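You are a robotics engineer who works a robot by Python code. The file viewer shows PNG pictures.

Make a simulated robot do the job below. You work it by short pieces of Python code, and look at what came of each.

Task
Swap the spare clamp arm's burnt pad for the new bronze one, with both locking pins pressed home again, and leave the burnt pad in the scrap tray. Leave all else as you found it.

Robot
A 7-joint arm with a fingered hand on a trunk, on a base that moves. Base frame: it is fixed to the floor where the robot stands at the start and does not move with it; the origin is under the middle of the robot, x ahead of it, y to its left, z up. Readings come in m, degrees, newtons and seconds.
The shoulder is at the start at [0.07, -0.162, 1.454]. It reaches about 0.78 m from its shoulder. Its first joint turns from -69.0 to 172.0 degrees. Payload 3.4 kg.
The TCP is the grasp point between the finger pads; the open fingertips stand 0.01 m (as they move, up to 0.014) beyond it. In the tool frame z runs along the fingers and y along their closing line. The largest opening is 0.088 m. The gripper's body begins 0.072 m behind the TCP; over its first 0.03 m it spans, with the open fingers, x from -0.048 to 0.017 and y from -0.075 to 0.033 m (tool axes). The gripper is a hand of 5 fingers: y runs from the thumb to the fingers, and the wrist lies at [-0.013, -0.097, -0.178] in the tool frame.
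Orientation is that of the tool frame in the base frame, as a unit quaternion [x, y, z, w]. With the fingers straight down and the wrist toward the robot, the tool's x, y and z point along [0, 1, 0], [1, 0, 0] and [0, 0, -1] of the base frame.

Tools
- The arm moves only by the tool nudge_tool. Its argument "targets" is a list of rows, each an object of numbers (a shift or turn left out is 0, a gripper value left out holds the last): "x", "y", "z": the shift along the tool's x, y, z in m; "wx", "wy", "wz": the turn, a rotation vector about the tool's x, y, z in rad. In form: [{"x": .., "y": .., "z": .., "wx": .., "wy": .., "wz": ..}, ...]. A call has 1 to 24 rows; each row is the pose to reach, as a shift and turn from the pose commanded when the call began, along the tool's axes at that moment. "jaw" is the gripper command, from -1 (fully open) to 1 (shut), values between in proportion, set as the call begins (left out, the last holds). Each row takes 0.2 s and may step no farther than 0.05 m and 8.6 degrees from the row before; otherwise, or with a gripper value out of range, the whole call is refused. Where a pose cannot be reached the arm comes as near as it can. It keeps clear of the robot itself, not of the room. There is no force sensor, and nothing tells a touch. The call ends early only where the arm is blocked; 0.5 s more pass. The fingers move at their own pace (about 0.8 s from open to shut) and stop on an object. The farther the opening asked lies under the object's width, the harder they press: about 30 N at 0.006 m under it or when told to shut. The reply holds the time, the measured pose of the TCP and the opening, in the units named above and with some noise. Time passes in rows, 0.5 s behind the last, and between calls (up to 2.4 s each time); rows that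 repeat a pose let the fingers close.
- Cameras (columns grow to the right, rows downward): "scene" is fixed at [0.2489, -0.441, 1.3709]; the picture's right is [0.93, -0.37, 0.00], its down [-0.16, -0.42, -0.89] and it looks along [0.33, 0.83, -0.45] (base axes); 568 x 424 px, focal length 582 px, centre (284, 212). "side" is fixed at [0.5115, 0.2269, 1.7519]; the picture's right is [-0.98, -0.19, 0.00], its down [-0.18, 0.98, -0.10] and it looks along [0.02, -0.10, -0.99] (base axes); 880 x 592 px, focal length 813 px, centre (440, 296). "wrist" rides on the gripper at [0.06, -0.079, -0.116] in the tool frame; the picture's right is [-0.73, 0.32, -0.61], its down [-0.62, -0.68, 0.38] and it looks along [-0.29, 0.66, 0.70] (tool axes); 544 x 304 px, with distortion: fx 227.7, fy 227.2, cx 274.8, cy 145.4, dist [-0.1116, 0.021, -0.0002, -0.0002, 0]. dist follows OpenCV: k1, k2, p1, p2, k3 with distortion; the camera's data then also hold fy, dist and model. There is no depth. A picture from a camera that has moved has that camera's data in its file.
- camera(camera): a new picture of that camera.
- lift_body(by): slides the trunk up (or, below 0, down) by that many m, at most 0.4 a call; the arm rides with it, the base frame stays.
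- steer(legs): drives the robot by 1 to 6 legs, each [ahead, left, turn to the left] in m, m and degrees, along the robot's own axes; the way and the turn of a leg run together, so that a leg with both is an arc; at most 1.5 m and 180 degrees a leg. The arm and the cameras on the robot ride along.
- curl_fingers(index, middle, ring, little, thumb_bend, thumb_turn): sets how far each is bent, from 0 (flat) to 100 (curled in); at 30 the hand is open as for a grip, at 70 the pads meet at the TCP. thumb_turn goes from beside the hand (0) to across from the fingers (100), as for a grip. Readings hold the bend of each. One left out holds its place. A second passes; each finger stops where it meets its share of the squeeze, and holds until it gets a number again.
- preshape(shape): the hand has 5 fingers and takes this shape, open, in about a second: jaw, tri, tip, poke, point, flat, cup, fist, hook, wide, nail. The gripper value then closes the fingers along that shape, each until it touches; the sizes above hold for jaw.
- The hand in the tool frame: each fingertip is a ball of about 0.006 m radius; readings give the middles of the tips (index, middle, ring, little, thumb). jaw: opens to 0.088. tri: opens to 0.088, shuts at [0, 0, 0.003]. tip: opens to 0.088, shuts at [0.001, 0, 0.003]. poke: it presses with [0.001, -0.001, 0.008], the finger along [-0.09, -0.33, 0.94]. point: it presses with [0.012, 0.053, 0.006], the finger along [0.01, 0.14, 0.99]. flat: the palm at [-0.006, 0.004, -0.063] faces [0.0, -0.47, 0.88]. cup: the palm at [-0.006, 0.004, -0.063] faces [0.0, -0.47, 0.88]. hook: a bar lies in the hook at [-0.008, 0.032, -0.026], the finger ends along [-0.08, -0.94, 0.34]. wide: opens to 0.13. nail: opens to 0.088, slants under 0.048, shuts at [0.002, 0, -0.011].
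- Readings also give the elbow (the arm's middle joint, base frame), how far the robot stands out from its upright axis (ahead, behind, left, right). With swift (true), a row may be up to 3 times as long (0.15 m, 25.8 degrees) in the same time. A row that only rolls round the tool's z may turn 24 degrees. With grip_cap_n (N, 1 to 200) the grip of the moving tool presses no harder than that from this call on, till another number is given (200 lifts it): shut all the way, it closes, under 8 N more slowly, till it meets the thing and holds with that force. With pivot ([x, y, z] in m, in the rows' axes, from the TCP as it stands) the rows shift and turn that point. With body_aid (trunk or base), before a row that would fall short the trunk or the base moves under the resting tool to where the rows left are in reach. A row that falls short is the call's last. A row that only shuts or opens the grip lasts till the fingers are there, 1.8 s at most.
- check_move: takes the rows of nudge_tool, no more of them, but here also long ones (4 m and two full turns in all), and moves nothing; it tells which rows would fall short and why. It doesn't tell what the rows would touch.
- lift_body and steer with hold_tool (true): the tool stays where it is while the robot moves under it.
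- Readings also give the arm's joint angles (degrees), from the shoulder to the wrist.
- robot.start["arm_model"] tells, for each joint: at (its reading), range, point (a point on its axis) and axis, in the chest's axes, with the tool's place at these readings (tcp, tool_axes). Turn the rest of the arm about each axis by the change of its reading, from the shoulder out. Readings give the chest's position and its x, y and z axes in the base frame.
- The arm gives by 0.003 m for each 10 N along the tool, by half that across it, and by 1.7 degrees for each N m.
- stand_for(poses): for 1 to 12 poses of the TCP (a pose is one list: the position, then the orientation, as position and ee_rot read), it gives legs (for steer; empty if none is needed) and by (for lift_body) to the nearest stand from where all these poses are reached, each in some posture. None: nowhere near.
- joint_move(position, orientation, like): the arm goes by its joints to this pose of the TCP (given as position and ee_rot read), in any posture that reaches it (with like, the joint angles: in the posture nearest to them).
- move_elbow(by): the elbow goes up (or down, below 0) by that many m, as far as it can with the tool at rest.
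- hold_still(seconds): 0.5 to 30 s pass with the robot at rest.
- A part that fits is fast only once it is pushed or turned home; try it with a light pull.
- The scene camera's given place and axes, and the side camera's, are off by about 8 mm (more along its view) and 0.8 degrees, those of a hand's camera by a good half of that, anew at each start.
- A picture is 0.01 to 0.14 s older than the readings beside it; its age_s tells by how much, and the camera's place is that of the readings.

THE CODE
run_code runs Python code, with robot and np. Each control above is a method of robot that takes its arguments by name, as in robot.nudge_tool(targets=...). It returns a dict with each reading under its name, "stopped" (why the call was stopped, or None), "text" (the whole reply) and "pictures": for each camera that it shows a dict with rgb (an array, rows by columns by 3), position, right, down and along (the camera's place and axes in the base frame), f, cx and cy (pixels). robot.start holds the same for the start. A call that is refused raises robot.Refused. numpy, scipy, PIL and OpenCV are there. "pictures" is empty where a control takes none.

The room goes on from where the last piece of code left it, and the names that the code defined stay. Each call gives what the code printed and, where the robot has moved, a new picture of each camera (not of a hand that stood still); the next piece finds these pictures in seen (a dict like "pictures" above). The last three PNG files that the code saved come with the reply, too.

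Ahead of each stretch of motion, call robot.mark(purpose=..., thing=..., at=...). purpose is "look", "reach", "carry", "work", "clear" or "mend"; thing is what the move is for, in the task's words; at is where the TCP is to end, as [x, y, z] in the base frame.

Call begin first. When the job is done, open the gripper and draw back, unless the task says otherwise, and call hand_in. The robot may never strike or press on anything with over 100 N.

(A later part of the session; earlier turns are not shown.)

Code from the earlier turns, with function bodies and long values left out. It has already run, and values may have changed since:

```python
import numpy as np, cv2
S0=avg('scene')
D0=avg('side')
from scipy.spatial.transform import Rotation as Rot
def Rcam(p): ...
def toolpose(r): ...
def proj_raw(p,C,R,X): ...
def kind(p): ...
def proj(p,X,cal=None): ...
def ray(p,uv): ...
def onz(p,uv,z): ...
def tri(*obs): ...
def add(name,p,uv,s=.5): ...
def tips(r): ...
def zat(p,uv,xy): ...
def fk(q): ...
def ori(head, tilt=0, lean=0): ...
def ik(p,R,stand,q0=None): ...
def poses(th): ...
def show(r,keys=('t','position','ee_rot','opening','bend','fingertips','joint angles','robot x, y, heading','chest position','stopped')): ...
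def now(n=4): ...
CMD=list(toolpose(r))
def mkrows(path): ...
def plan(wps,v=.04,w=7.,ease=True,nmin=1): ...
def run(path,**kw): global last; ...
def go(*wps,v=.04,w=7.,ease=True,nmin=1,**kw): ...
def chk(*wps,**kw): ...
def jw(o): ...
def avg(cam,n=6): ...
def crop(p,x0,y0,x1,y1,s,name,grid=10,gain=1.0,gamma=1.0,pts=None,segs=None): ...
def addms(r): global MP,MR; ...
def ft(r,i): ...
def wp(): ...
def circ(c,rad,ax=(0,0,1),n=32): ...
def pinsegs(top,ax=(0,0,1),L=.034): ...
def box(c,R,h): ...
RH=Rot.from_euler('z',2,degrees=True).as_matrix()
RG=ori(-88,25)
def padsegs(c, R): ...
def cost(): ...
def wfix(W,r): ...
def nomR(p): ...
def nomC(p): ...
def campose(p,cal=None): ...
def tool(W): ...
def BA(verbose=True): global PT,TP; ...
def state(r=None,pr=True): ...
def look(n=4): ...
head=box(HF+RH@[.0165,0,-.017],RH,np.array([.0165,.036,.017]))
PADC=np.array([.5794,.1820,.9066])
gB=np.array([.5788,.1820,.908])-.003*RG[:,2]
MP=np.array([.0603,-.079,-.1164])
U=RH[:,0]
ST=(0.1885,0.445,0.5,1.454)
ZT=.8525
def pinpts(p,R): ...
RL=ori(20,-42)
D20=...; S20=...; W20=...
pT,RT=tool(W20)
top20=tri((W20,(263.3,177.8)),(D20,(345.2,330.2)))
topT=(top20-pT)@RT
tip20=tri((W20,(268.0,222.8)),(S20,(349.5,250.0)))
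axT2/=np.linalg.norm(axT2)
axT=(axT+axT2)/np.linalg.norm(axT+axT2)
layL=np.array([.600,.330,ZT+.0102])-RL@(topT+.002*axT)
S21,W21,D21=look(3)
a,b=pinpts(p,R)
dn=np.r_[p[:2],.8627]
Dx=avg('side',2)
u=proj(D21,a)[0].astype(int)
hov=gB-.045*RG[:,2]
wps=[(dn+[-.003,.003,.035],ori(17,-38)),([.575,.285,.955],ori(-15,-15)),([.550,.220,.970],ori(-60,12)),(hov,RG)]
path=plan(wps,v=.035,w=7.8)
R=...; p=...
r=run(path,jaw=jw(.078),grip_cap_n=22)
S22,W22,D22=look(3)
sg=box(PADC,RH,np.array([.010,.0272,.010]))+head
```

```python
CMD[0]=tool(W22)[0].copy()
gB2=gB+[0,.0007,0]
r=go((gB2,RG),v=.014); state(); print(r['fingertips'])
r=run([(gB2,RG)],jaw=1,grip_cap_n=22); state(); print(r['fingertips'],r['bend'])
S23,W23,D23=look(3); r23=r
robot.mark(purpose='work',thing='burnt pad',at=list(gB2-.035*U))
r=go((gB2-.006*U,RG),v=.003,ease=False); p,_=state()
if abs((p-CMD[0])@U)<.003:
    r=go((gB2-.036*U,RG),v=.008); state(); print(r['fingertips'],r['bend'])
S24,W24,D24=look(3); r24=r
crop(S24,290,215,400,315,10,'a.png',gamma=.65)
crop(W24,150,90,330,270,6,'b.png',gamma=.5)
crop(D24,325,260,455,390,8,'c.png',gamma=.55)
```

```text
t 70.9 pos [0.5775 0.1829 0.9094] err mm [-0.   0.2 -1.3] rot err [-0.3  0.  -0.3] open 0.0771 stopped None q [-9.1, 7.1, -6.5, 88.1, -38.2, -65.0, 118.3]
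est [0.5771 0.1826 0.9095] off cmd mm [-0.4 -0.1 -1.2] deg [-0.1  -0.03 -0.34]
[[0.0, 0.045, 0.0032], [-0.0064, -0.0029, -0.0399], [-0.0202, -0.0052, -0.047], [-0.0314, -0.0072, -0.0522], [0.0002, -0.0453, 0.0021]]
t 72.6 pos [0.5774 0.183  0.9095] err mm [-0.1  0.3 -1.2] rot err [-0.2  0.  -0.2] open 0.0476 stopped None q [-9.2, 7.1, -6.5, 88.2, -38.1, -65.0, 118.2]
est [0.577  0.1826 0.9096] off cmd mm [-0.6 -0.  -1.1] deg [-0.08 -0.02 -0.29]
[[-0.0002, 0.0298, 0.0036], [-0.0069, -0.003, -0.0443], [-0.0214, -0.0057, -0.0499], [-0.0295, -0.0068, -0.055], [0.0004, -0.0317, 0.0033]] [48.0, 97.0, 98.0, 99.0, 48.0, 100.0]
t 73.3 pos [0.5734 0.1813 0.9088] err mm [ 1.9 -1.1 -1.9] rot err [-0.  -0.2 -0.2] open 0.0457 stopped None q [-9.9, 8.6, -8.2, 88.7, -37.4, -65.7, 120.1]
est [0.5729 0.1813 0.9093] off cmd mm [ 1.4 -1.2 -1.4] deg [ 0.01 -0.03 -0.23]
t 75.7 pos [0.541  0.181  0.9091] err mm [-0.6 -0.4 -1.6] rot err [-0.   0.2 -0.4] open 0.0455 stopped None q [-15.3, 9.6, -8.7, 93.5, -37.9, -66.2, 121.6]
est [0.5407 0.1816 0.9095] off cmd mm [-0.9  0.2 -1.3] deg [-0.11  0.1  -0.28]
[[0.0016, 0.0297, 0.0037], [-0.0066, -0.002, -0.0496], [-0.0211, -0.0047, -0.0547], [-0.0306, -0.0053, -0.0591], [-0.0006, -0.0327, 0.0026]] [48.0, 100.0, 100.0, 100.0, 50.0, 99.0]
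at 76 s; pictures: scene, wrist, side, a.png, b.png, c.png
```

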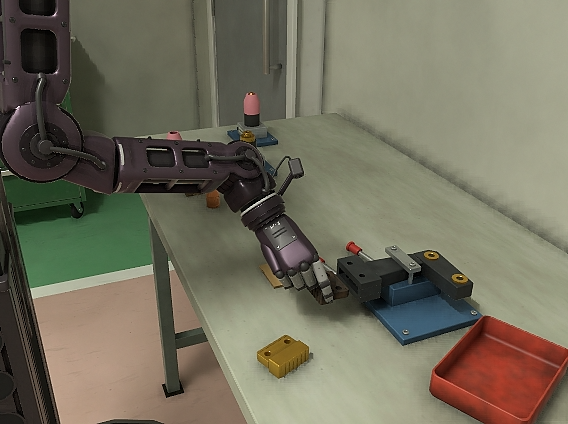

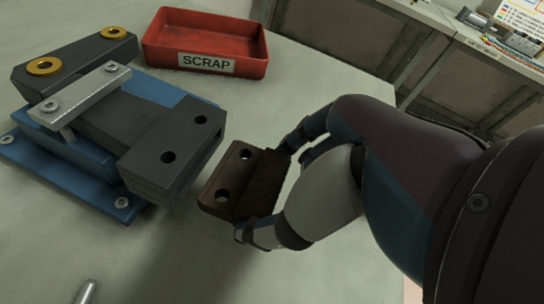

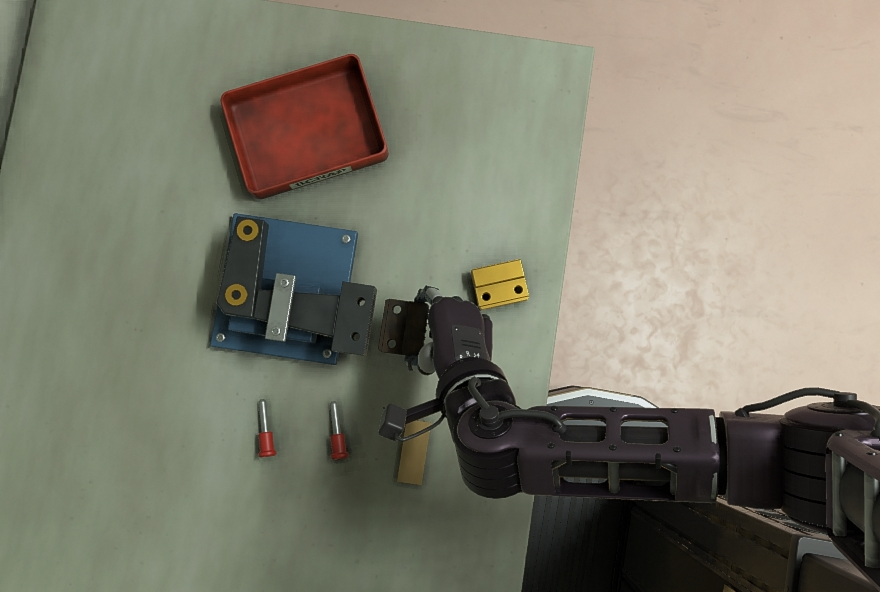

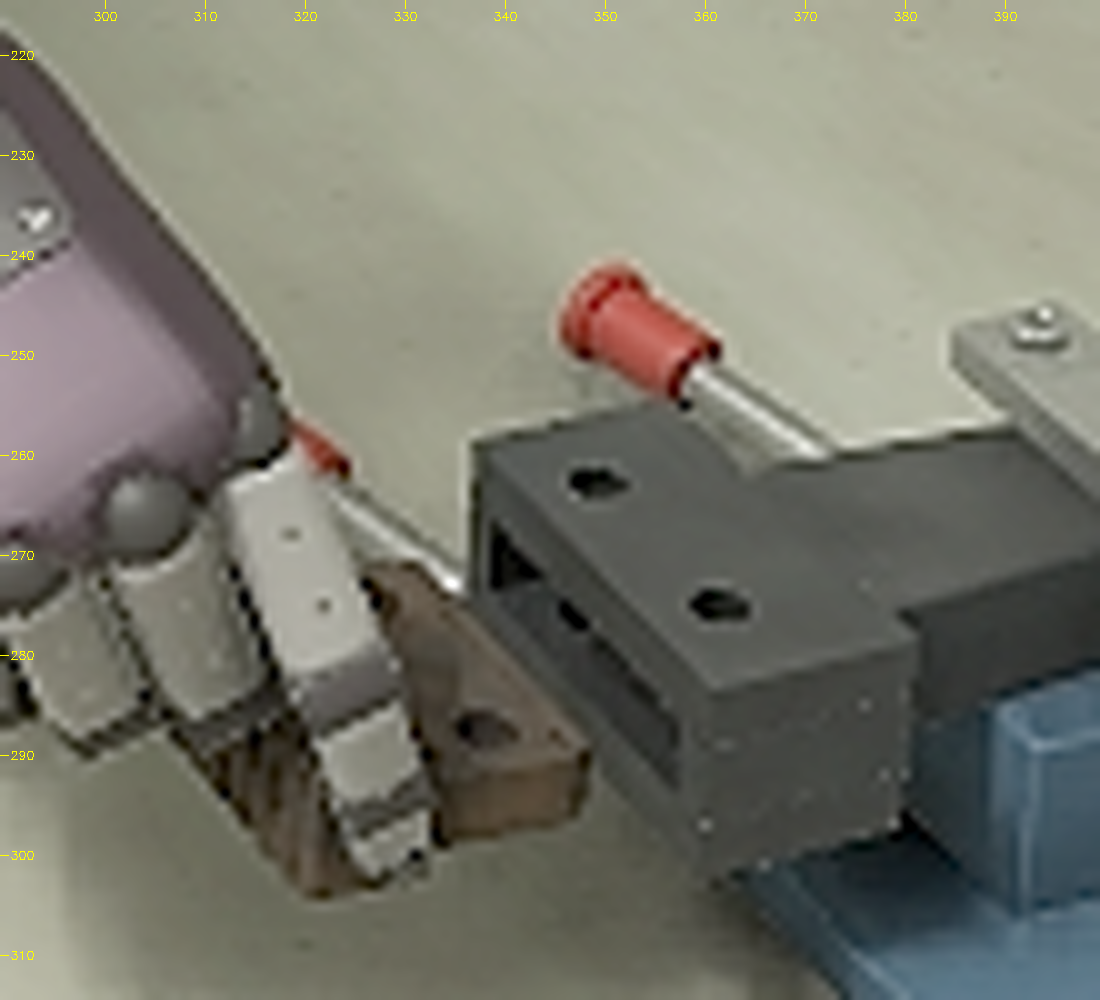

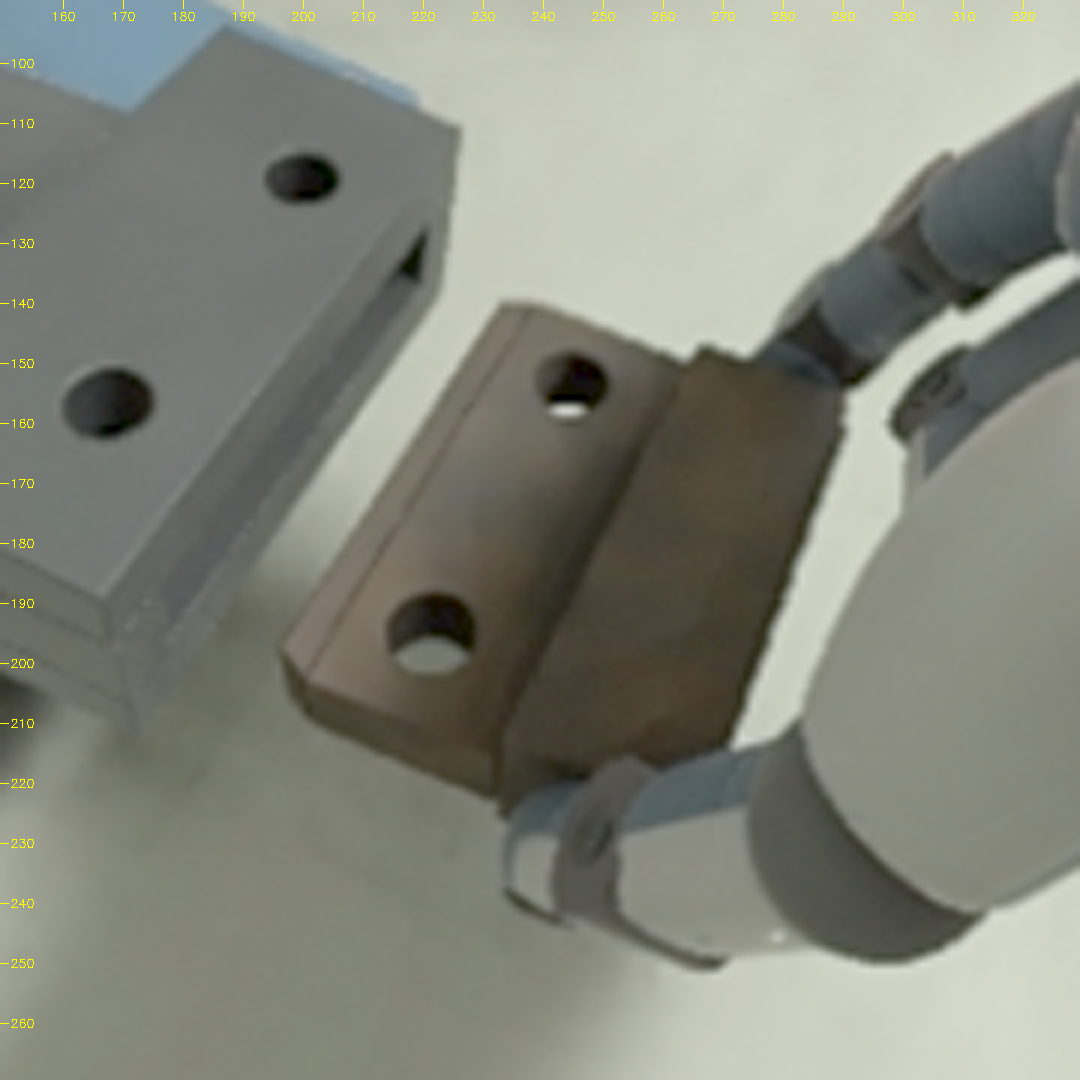

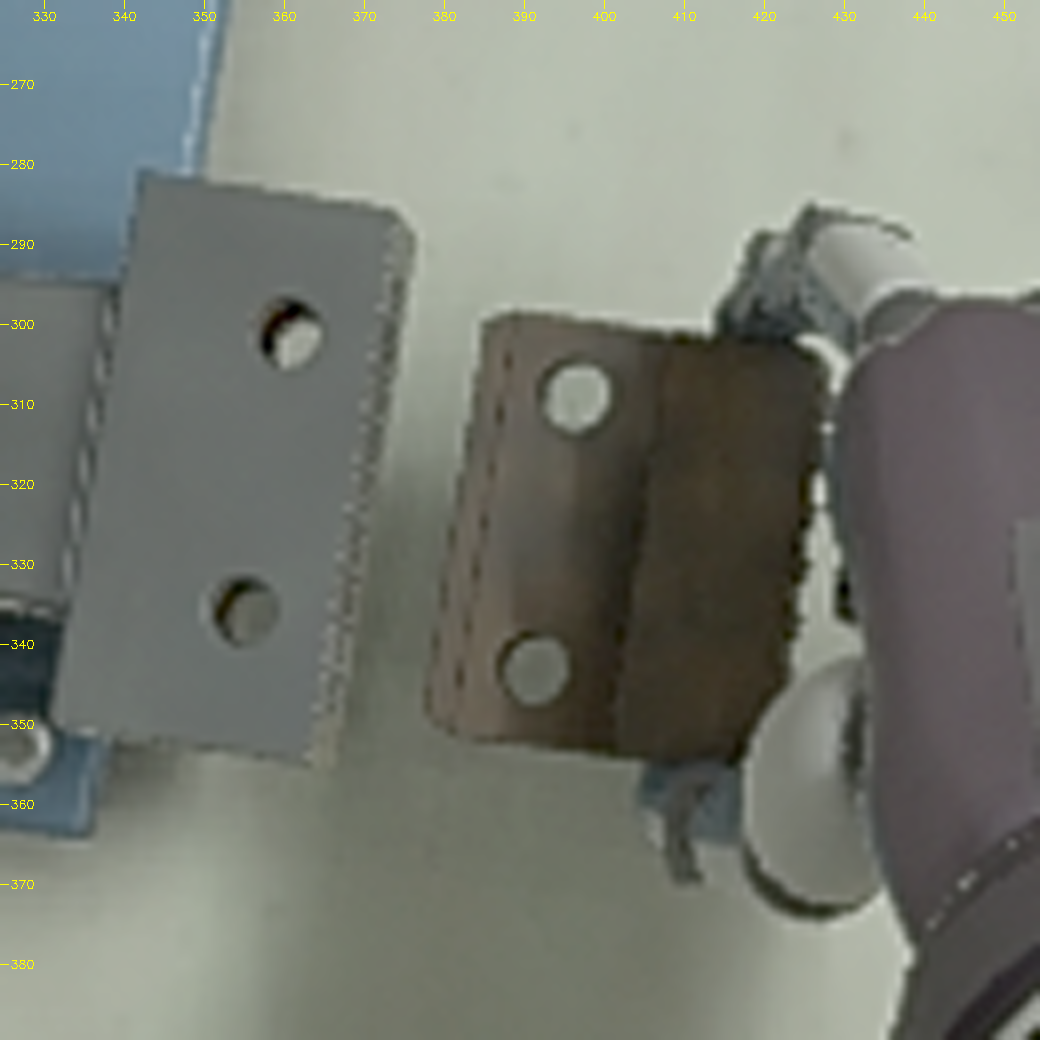

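```python
h1=tri((D24,(396.4,309.1)),(S24,(338.1,287.4)),(W24,(244.8,153.3))); h2=tri((D24,(391.2,342.9)),(W24,(221.5,194.9)))
pT,RT=tool(W24); print(h1,h2,np.linalg.norm(h1-h2),np.degrees(np.arctan2(*(h2-h1)[[1,0]])),(h1-pT)@RT,(h2-pT)@RT)
hR=tri((D24,(360.8,301.2)),(S24,(361.4,275.0)),(W24,(199.9,119.3))); hL=tri((D24,(355.0,335.8)),(S24,(349.0,262.7)),(W24,(167.6,156.7))); print(hR,hL)
print('tray corner',tri((S0,(486,316)),(D0,(251,191))),tri((S0,(433,370)),(D0,(383,151))))
RTr=ori(-62,25); tr=np.array([.700,-.022,.870])
CMD[0]=pT.copy()
wps=[([.540,.150,.935],RG),([.600,.050,.955],ori(-75,25)),([.680,-.012,.930],ori(-64,25)),(tr+[0,0,.006],RTr)]
path=plan(wps,v=.04,w=7.5); print(len(path))
print(robot.check_move(targets=mkrows(path))['text'])
print(np.round([p for p,R in path],3))
print(ik(tr,RTr,ST))
```

```text
[0.56535015 0.16545188 0.91124872] [0.56391385 0.20049736 0.90829555] 0.035199005235487454 92.34689656652364 [0.02267453 0.01689384 0.00857697] [ 0.02111206 -0.01818443  0.01103536]
[0.60170669 0.16535102 0.92383909] [0.60035951 0.20125934 0.92397582]
tray corner [0.74723508 0.06599747 0.88419174] [ 0.61416787 -0.00329592  0.88651532]
11
would fall short: row 10, 11 (row 10: the arm is stretched; short by 0.005 m and 0.0 degrees; the last pose is in reach with the trunk moved by -0.1 m; with body_aid the robot looks for a place from which the rows are in reach)
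fingertips at the last pose, as now bent (base frame): [[0.716, -0.048, 0.874], [0.674, -0.034, 0.919], [0.66, -0.039, 0.918], [0.65, -0.043, 0.917], [0.686, 0.006, 0.874]]
[[ 0.54   0.17   0.921]
 [ 0.54   0.147  0.936]
 [ 0.55   0.117  0.945]
 [ 0.569  0.087  0.951]
 [ 0.592  0.059  0.955]
 [ 0.616  0.034  0.954]
 [ 0.646  0.01   0.947]
 [ 0.673 -0.008  0.935]
 [ 0.689 -0.017  0.916]
 [ 0.697 -0.021  0.89 ]
 [ 0.7   -0.022  0.876]]
(array([ 0.53770243,  0.47444188, -0.16838159,  0.19413923,  0.70504224,
       -0.07819726,  0.62763057]), np.float64(0.020568007769802683), np.float64(9.123358635931494), array([0.42599984, 0.14838436, 1.22960349]))
at 76 s; pictures: scene, wrist, side
```

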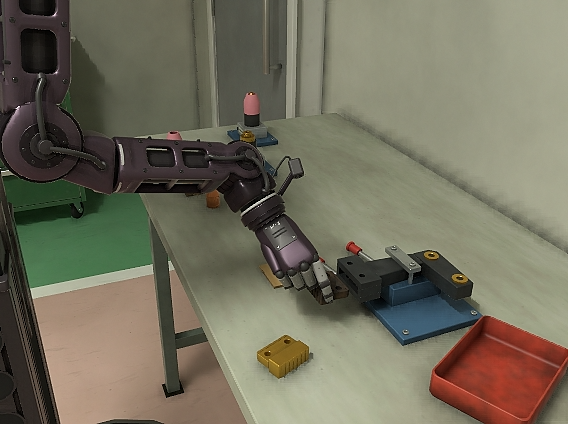

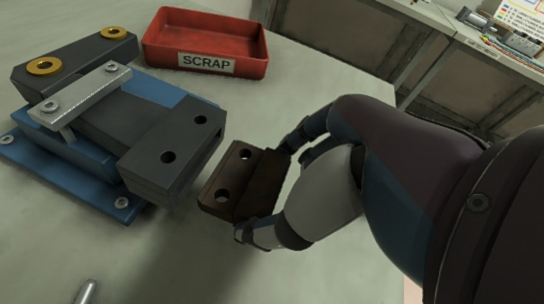

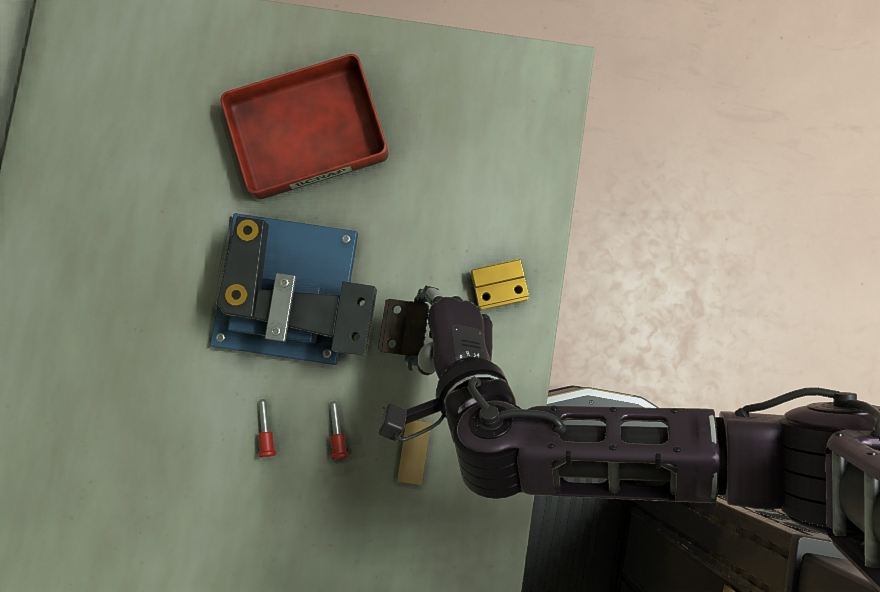

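```python
wps=[([.540,.150,.935],RG),([.600,.055,.957],ori(-75,25)),([.670,-.005,.950],ori(-65,25)),([.700,-.020,.942],RTr)]
path=plan(wps,v=.04,w=7.5)
txt=robot.check_move(targets=mkrows(path))['text']; print(txt)
robot.mark(purpose='carry',thing='burnt pad',at=list(tr))
if txt.startswith('every'):
    r=run(path); state()
    Dx=avg('side',2); Wx=avg('wrist',2)
    crop(Dx,205,30,425,230,5,'c.png',gamma=.6)
    print(r['chest position'],r['elbow'])
```

```text
every row is in reach
fingertips at the last pose, as now bent (base frame): [[0.716, -0.046, 0.94], [0.674, -0.031, 0.985], [0.66, -0.037, 0.984], [0.65, -0.041, 0.983], [0.685, 0.008, 0.94]]
t 78.9 pos [ 0.6982 -0.0203  0.942 ] err mm [-1.8 -0.3  0. ] rot err [-0.3 -0.4 -0.1] open 0.0456 stopped None q [16.1, 38.3, -16.4, 50.2, 14.9, -26.8, 79.4]
est [ 0.6985 -0.0206  0.9428] off cmd mm [-1.5 -0.6  0.8] deg [-0.08 -0.37 -0.1 ]
[0.1893, 0.4433, 1.4533] [0.3575, 0.1012, 1.2224]
at 79 s; pictures: scene, wrist, side, c.png
```

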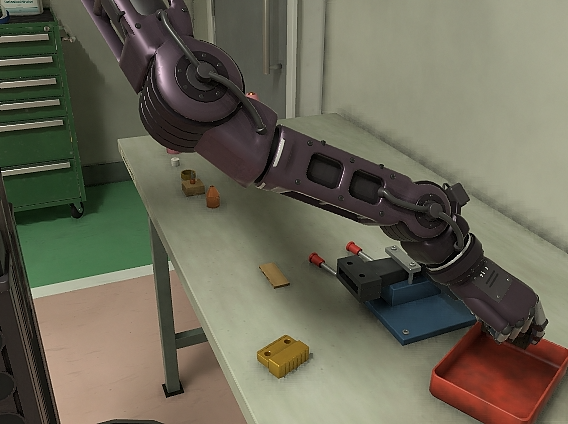

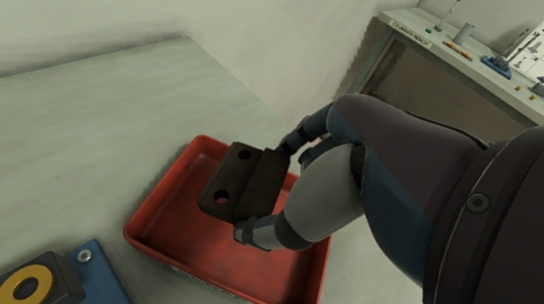

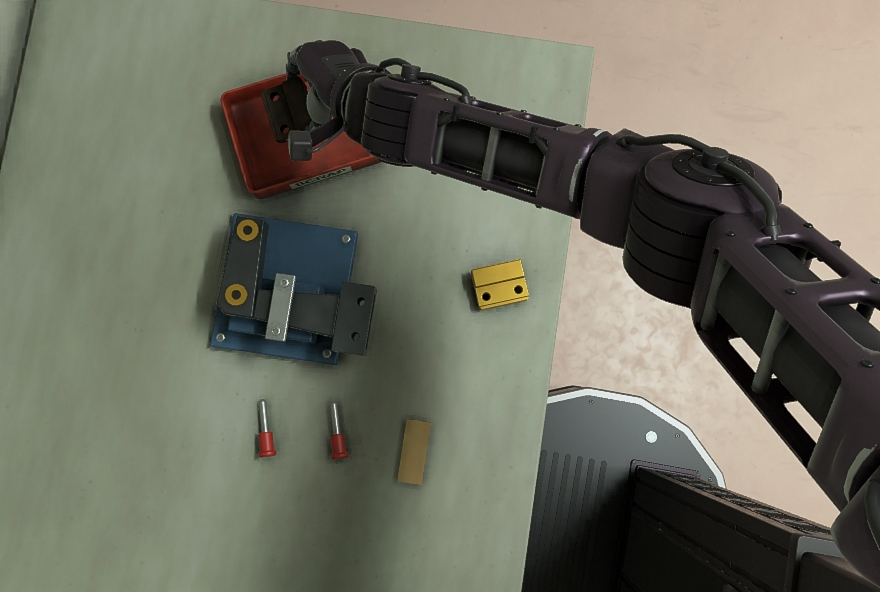

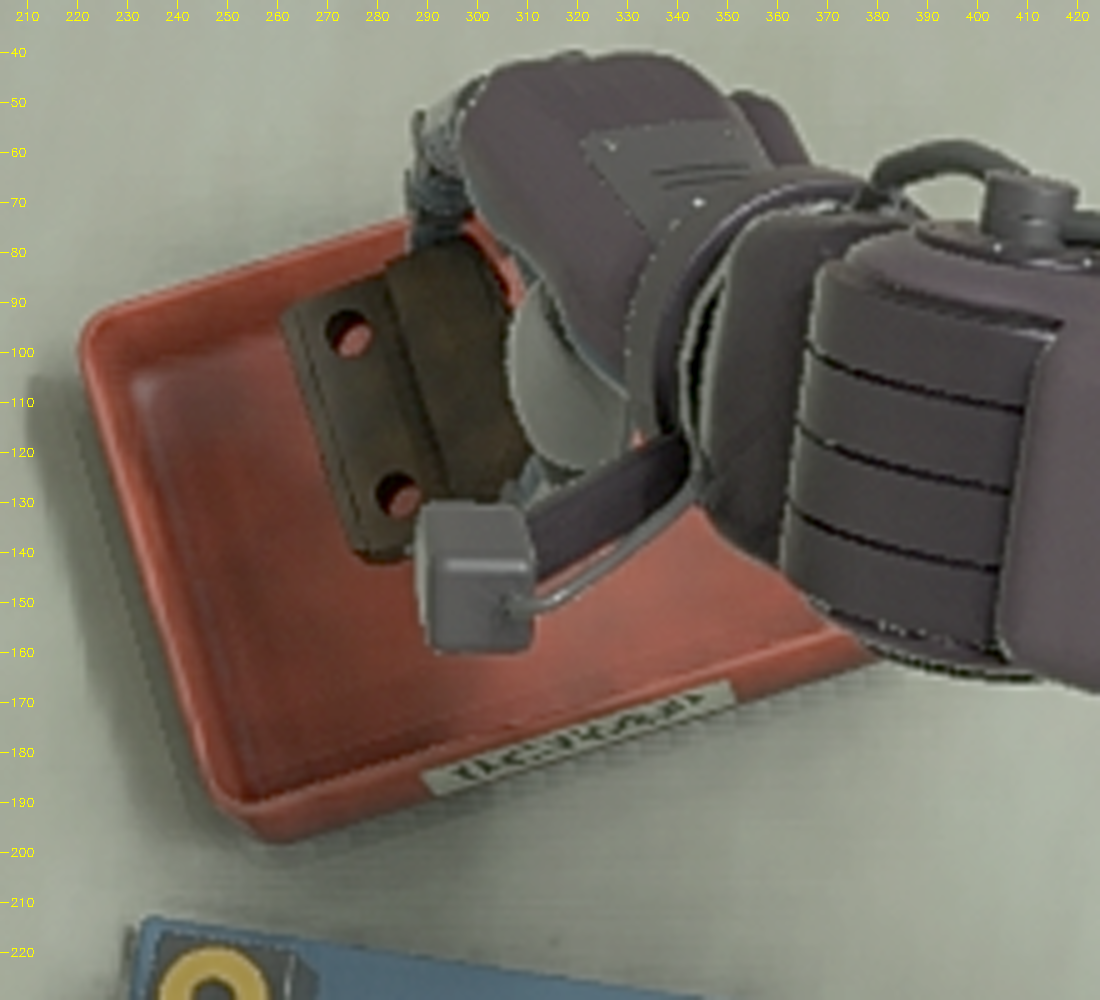

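```python
p,R=state(pr=False); aT=np.array([np.cos(np.radians(28)),np.sin(np.radians(28)),0]); yT=RTr[:,1]
for n,uv in dict(far1=(236,88),far2=(340,56),near1=(262,188),near2=(372,155),back1=(359,66),back2=(381,138),front=(233,145)).items():
    X=onz(D0,uv,.885)-p; print(n,np.round([X@aT,X@yT],3))
r=robot.lift_body(by=-.058); last=r; show(r,('t','position','ee_rot','opening','joint angles','chest position','stopped'))
CMD[0]=CMD[0]+[0,0,-.058]; state()
Sx,Wx,Dx=look(2)
crop(Sx,420,260,568,424,6,'a.png',gamma=.6)
```

```text
far1 [0.067 0.062]
far2 [-0.052  0.063]
near1 [ 0.071 -0.055]
near2 [-0.054 -0.055]
back1 [-0.069  0.045]
back2 [-0.068 -0.04 ]
front [0.088 0.001]
t : 80.2
position : [0.6993, -0.0213, 0.884]
ee_rot : [0.947, 0.235, 0.212, -0.05]
opening : 0.0456
joint angles : [16.4, 39.0, -18.3, 50.2, 15.0, -26.6, 81.1]
chest position : [0.1893, 0.4429, 1.3967]
stopped : None
est [ 0.6988 -0.0208  0.8848] off cmd mm [-1.2 -0.8  0.8] deg [-0.06 -0.15 -0.17]
at 80 s; pictures: scene, wrist, side, a.png
```

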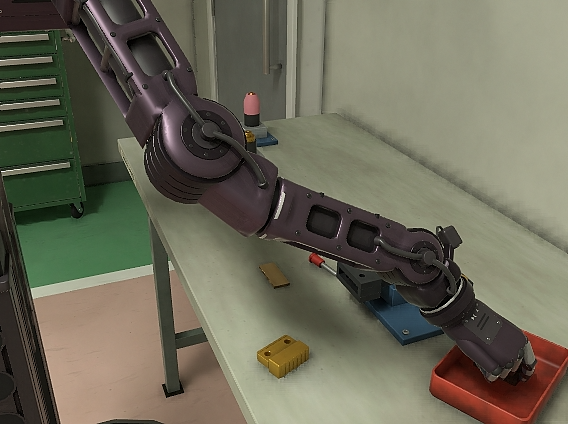

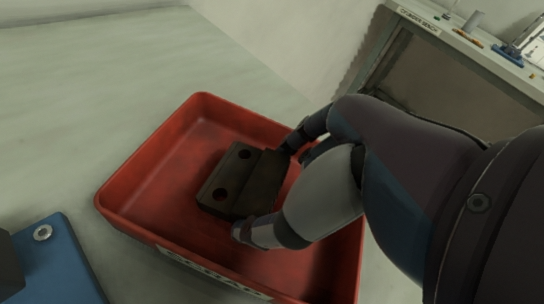

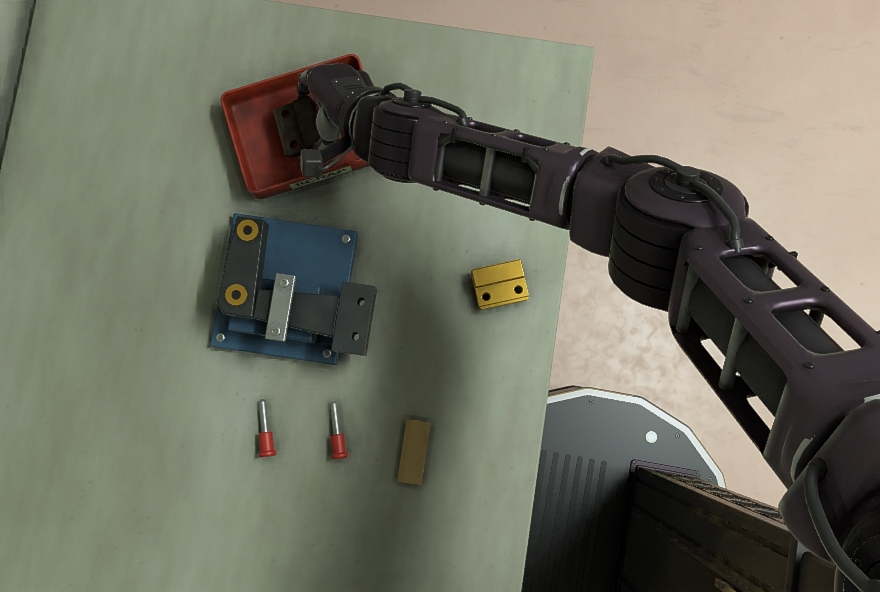

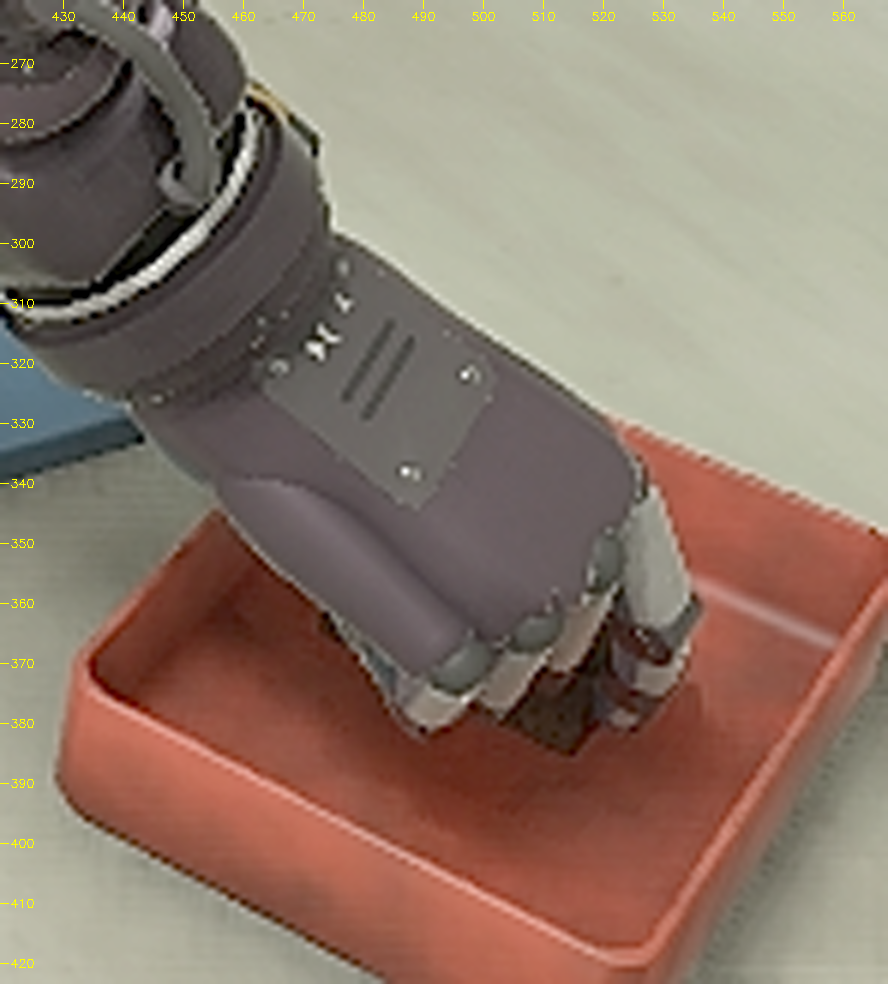

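```python
p,R=state(pr=False); CMD[0]=p.copy()
dn=np.r_[(p+.005*aT+.004*yT)[:2],.8688]
r=go((dn,RTr),v=.005,ease=False); state()
robot.mark(purpose='clear',thing='burnt pad',at=list(dn+[0,0,.06]))
r=run([(dn,RTr)],jaw=jw(.068)); state(); print(r['fingertips'])
Sx,Wx,Dx=look(2)
crop(Wx,150,90,330,270,5,'b.png',gamma=.5)
nh=(PT['nh1']+PT['nh2'])/2; d=PT['nh2']-PT['nh1']; hd=np.degrees(np.arctan2(d[1],d[0])); print(hd,nh)
c4=(PT['nc1']+PT['nc2']+PT['ns1']+PT['ns2'])/4; print(c4)
```

```text
t 81.3 pos [ 0.7033 -0.0226  0.8705] err mm [-1.8 -0.7  1.7] rot err [-0.1 -0.4 -0.2] open 0.0456 stopped None q [21.5, 36.3, -20.7, 39.5, 16.9, -20.8, 77.6]
est [ 0.704  -0.0224  0.8708] off cmd mm [-1.1 -0.4  2. ] deg [ 0.03 -0.34 -0.15]
t 82.6 pos [ 0.7053 -0.0206  0.869 ] err mm [0.2 1.3 0.2] rot err [-0.1 -0.4 -0.2] open 0.0677 stopped None q [21.6, 36.2, -20.6, 39.3, 16.7, -20.6, 77.7]
est [ 0.705  -0.0211  0.8694] off cmd mm [-0.1  0.9  0.6] deg [-0.07 -0.33 -0.22]
[[0.0005, 0.04, 0.0042], [-0.0074, -0.0028, -0.041], [-0.0216, -0.0056, -0.0478], [-0.0309, -0.0062, -0.0538], [0.0, -0.0414, 0.003]]
22.853670284153004 [0.45860203 0.12288862 0.86910062]
[0.46715658 0.10277872 0.87332517]
at 83 s; pictures: scene, wrist, side, b.png
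```

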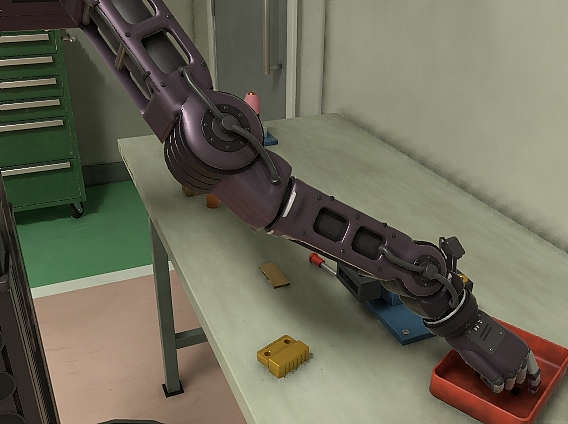

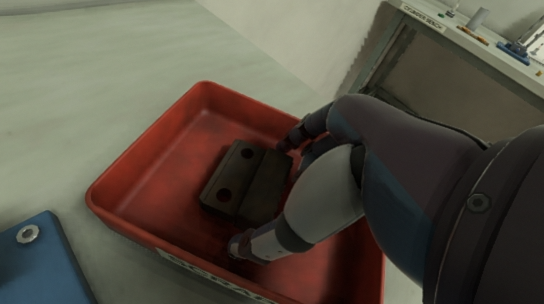

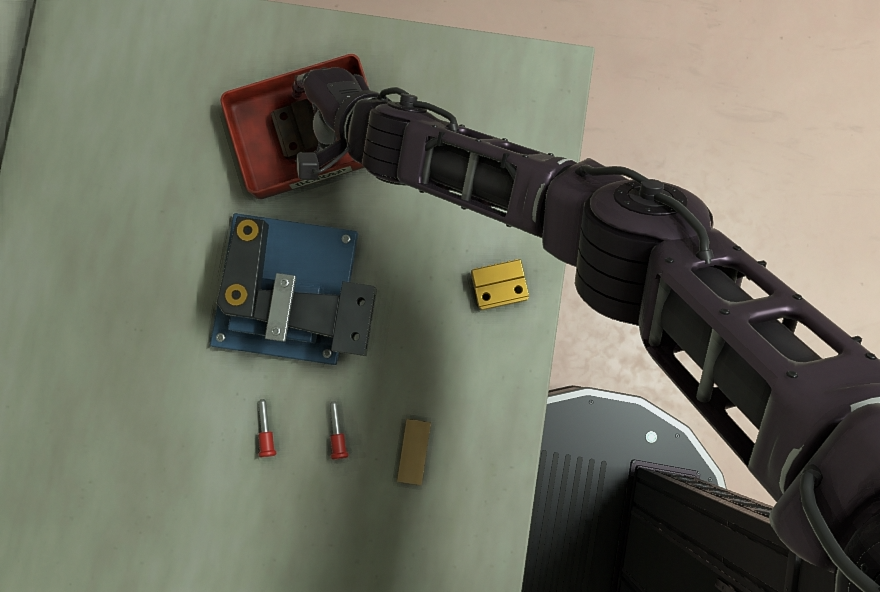

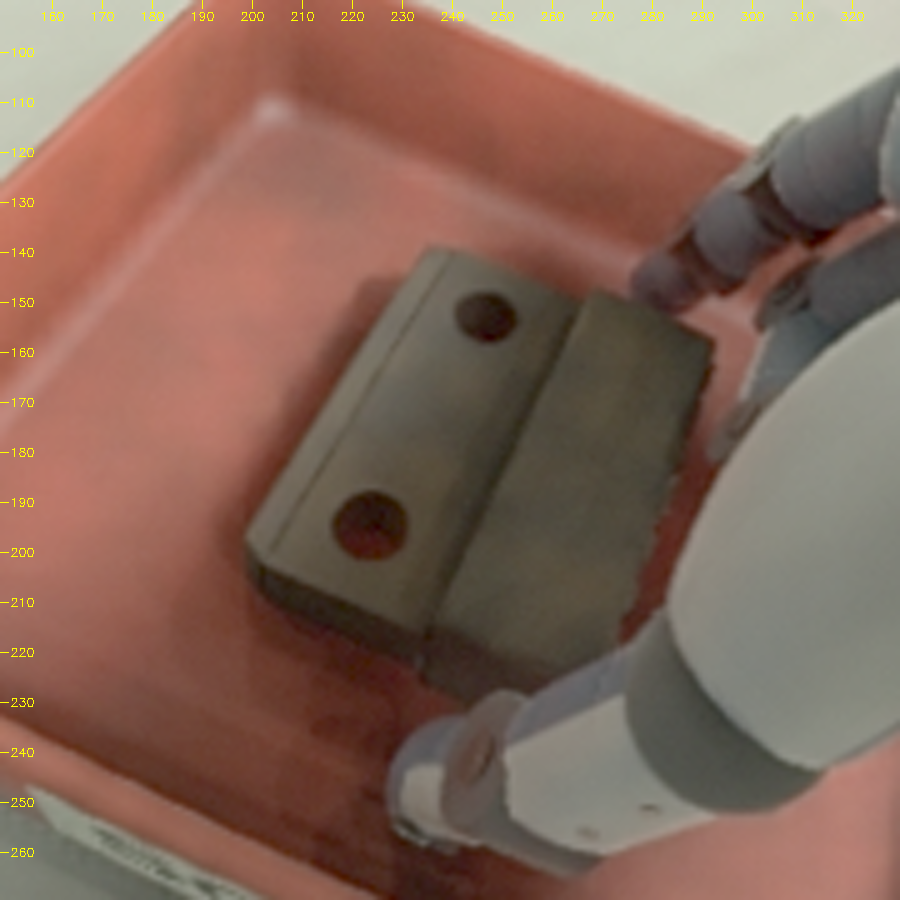

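```python
RN=ori(22.85,25)
cN=np.array([.4670,.1030,.8632]); tN=np.array([np.cos(np.radians(112.85)),np.sin(np.radians(112.85)),0])
gN=cN-.0005*tN+[0,0,.0012]-.003*RN[:,2]
hov=gN-.04*RN[:,2]
wps=[(dn+[-.002,0,.04],RTr),([.655,.000,.945],ori(-48,25)),([.540,.055,.940],ori(-2,25)),(hov,RN)]
path=plan(wps,v=.04,w=7.8); print(len(path))
txt=robot.check_move(targets=mkrows(path))['text']; print(txt)
robot.mark(purpose='reach',thing='new bronze pad',at=list(gN))
if txt.startswith('every'):
    r=run(path); state(); print(r['fingertips'])
    S25,W25,D25=look(3); r25=r
    RNp=Rot.from_euler('z',112.85,degrees=True).as_matrix()
    sg=padsegs(cN,RNp)
    crop(W25,150,100,330,280,6,'b.png',gamma=.8,segs=sg,pts=[PT['nh1'],PT['nh2']])
    crop(D25,430,205,580,345,7,'c.png',gamma=.65,segs=sg,pts=tips(r)[[0,4]])
```

```text
14
every row is in reach
fingertips at the last pose, as now bent (base frame): [[0.511, 0.103, 0.899], [0.481, 0.064, 0.936], [0.485, 0.048, 0.937], [0.488, 0.037, 0.937], [0.437, 0.071, 0.9]]
t 86.4 pos [0.4752 0.0875 0.9023] err mm [ 0.9  1.7 -1.1] rot err [ 0.1 -0.4 -0.2] open 0.0671 stopped None q [26.2, 74.4, -92.0, 75.2, 11.1, 32.5, 72.9]
est [0.4751 0.0874 0.9029] off cmd mm [ 0.8  1.6 -0.4] deg [ 0.18 -0.35 -0.12]
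[[0.0005, 0.04, 0.0042], [-0.0074, -0.0028, -0.041], [-0.0209, -0.0054, -0.0462], [-0.0307, -0.0076, -0.0517], [0.0, -0.0414, 0.003]]
at 86 s; pictures: scene, wrist, side, b.png, c.png
```

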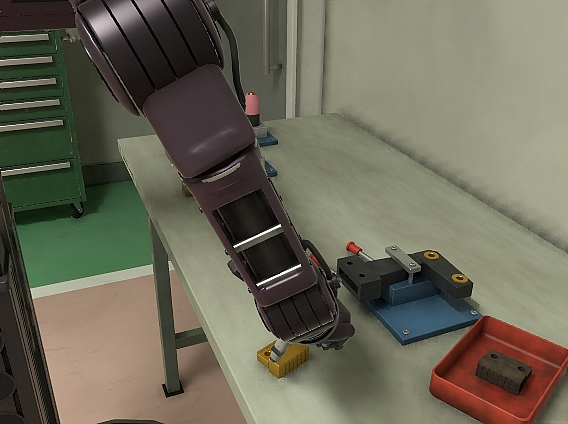

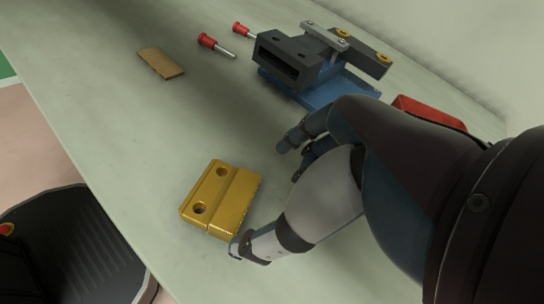

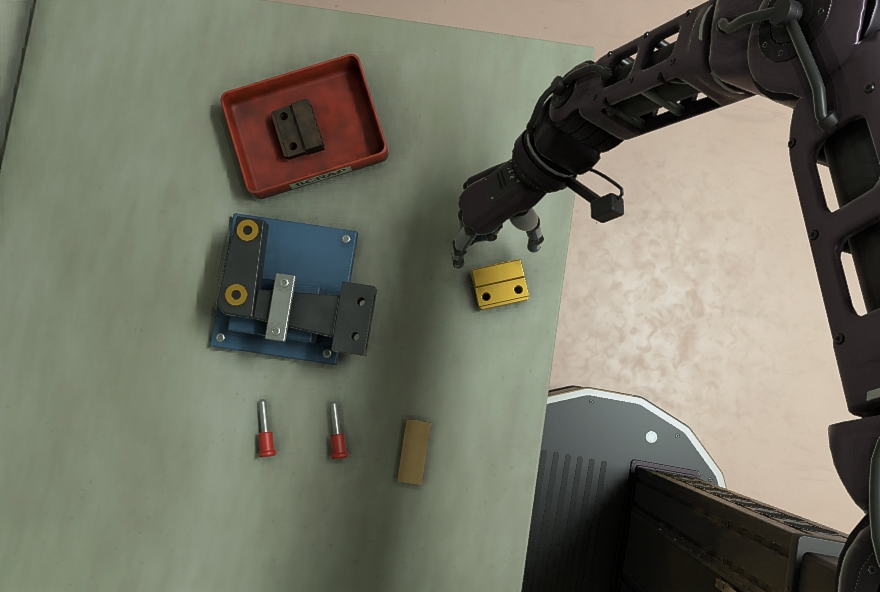

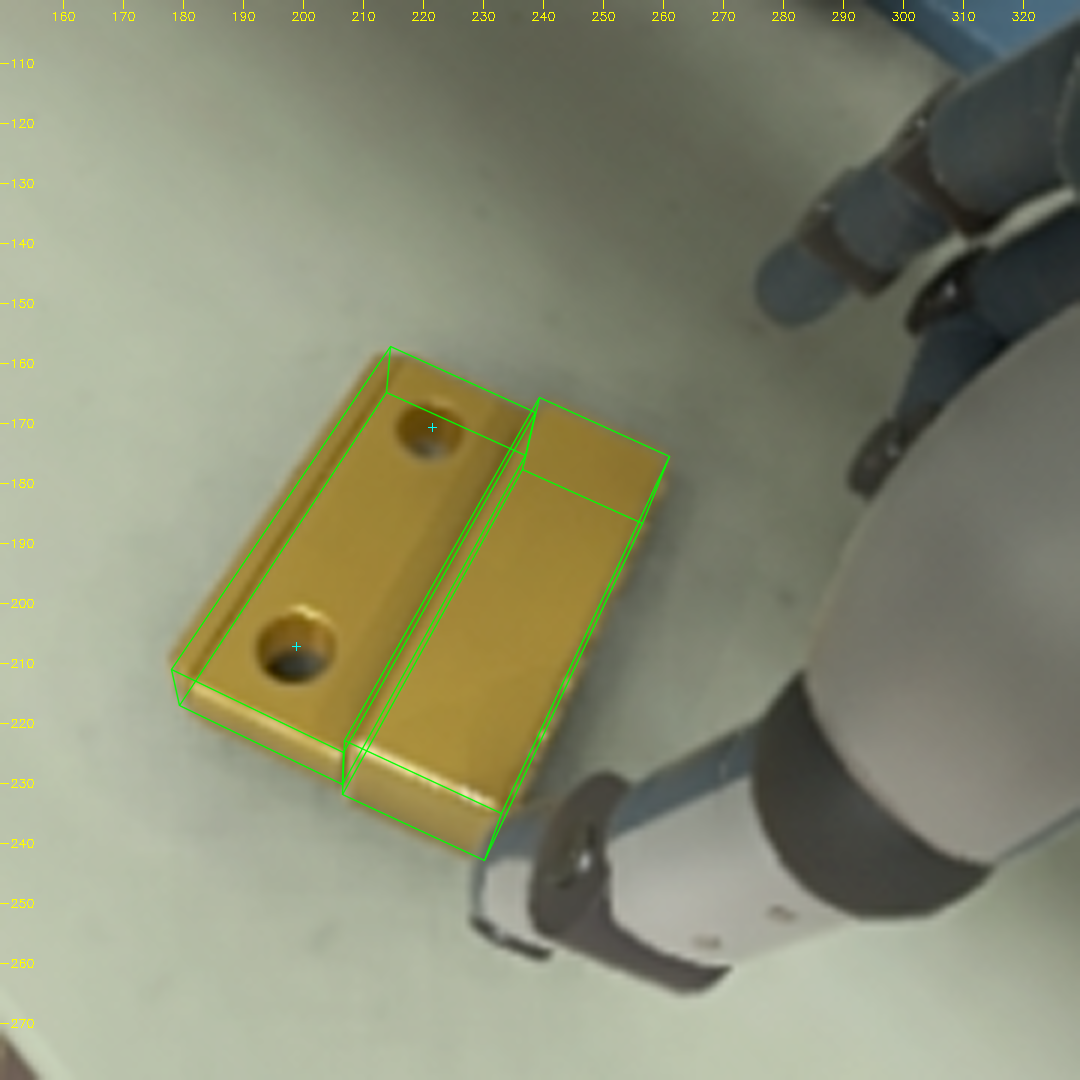

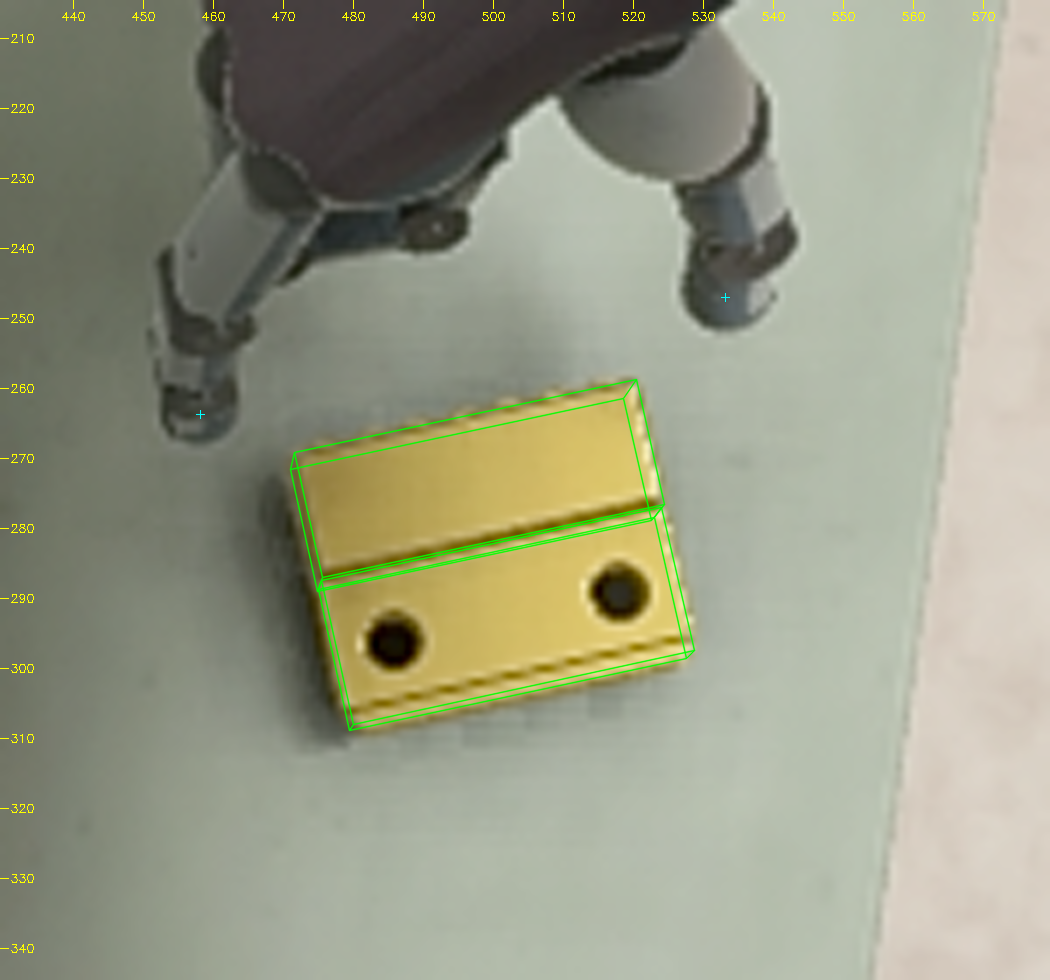

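```python
CMD[0]=tool(W25)[0].copy()
g=gN+.0008*RN[:,1]
r=go((g,RN),v=.012); state(); print(r['fingertips'])
r=run([(g,RN)],jaw=1,grip_cap_n=22); state(); print(r['fingertips'],r['bend'])
S26,W26,D26=look(3); r26=r
crop(W26,170,110,330,270,6,'b.png',gamma=.8,segs=sg,pts=[PT['nh1'],PT['nh2']])
crop(D26,440,215,570,335,8,'c.png',gamma=.65,segs=sg,pts=tips(r)[[0,4]])
```

```text
t 87.9 pos [0.4675 0.101  0.8676] err mm [-0.9 -0.7  0.5] rot err [-0.2 -0.3 -0.2] open 0.0671 stopped None q [22.0, 68.6, -90.2, 69.7, 14.2, 32.4, 68.5]
est [0.468  0.1013 0.8678] off cmd mm [-0.4 -0.4  0.7] deg [-0.23 -0.2  -0.13]
[[0.0005, 0.04, 0.0042], [-0.0074, -0.0028, -0.041], [-0.0209, -0.0054, -0.0462], [-0.0307, -0.0076, -0.0517], [0.0, -0.0414, 0.003]]
t 89.4 pos [0.4674 0.1005 0.8672] err mm [-1.  -1.2  0.1] rot err [-0.2 -0.1 -0.1] open 0.0477 stopped None q [22.0, 68.5, -90.2, 69.5, 14.2, 32.5, 68.5]
est [0.4679 0.1008 0.8675] off cmd mm [-0.5 -0.9  0.3] deg [-0.24 -0.16 -0.12]
[[0.0015, 0.0307, 0.0044], [-0.0075, -0.003, -0.0447], [-0.021, -0.0057, -0.0493], [-0.03, -0.007, -0.055], [0.0002, -0.031, 0.0021]] [47.0, 96.0, 97.0, 99.0, 52.0, 100.0]
at 89 s; pictures: scene, wrist, side, b.png, c.png
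```

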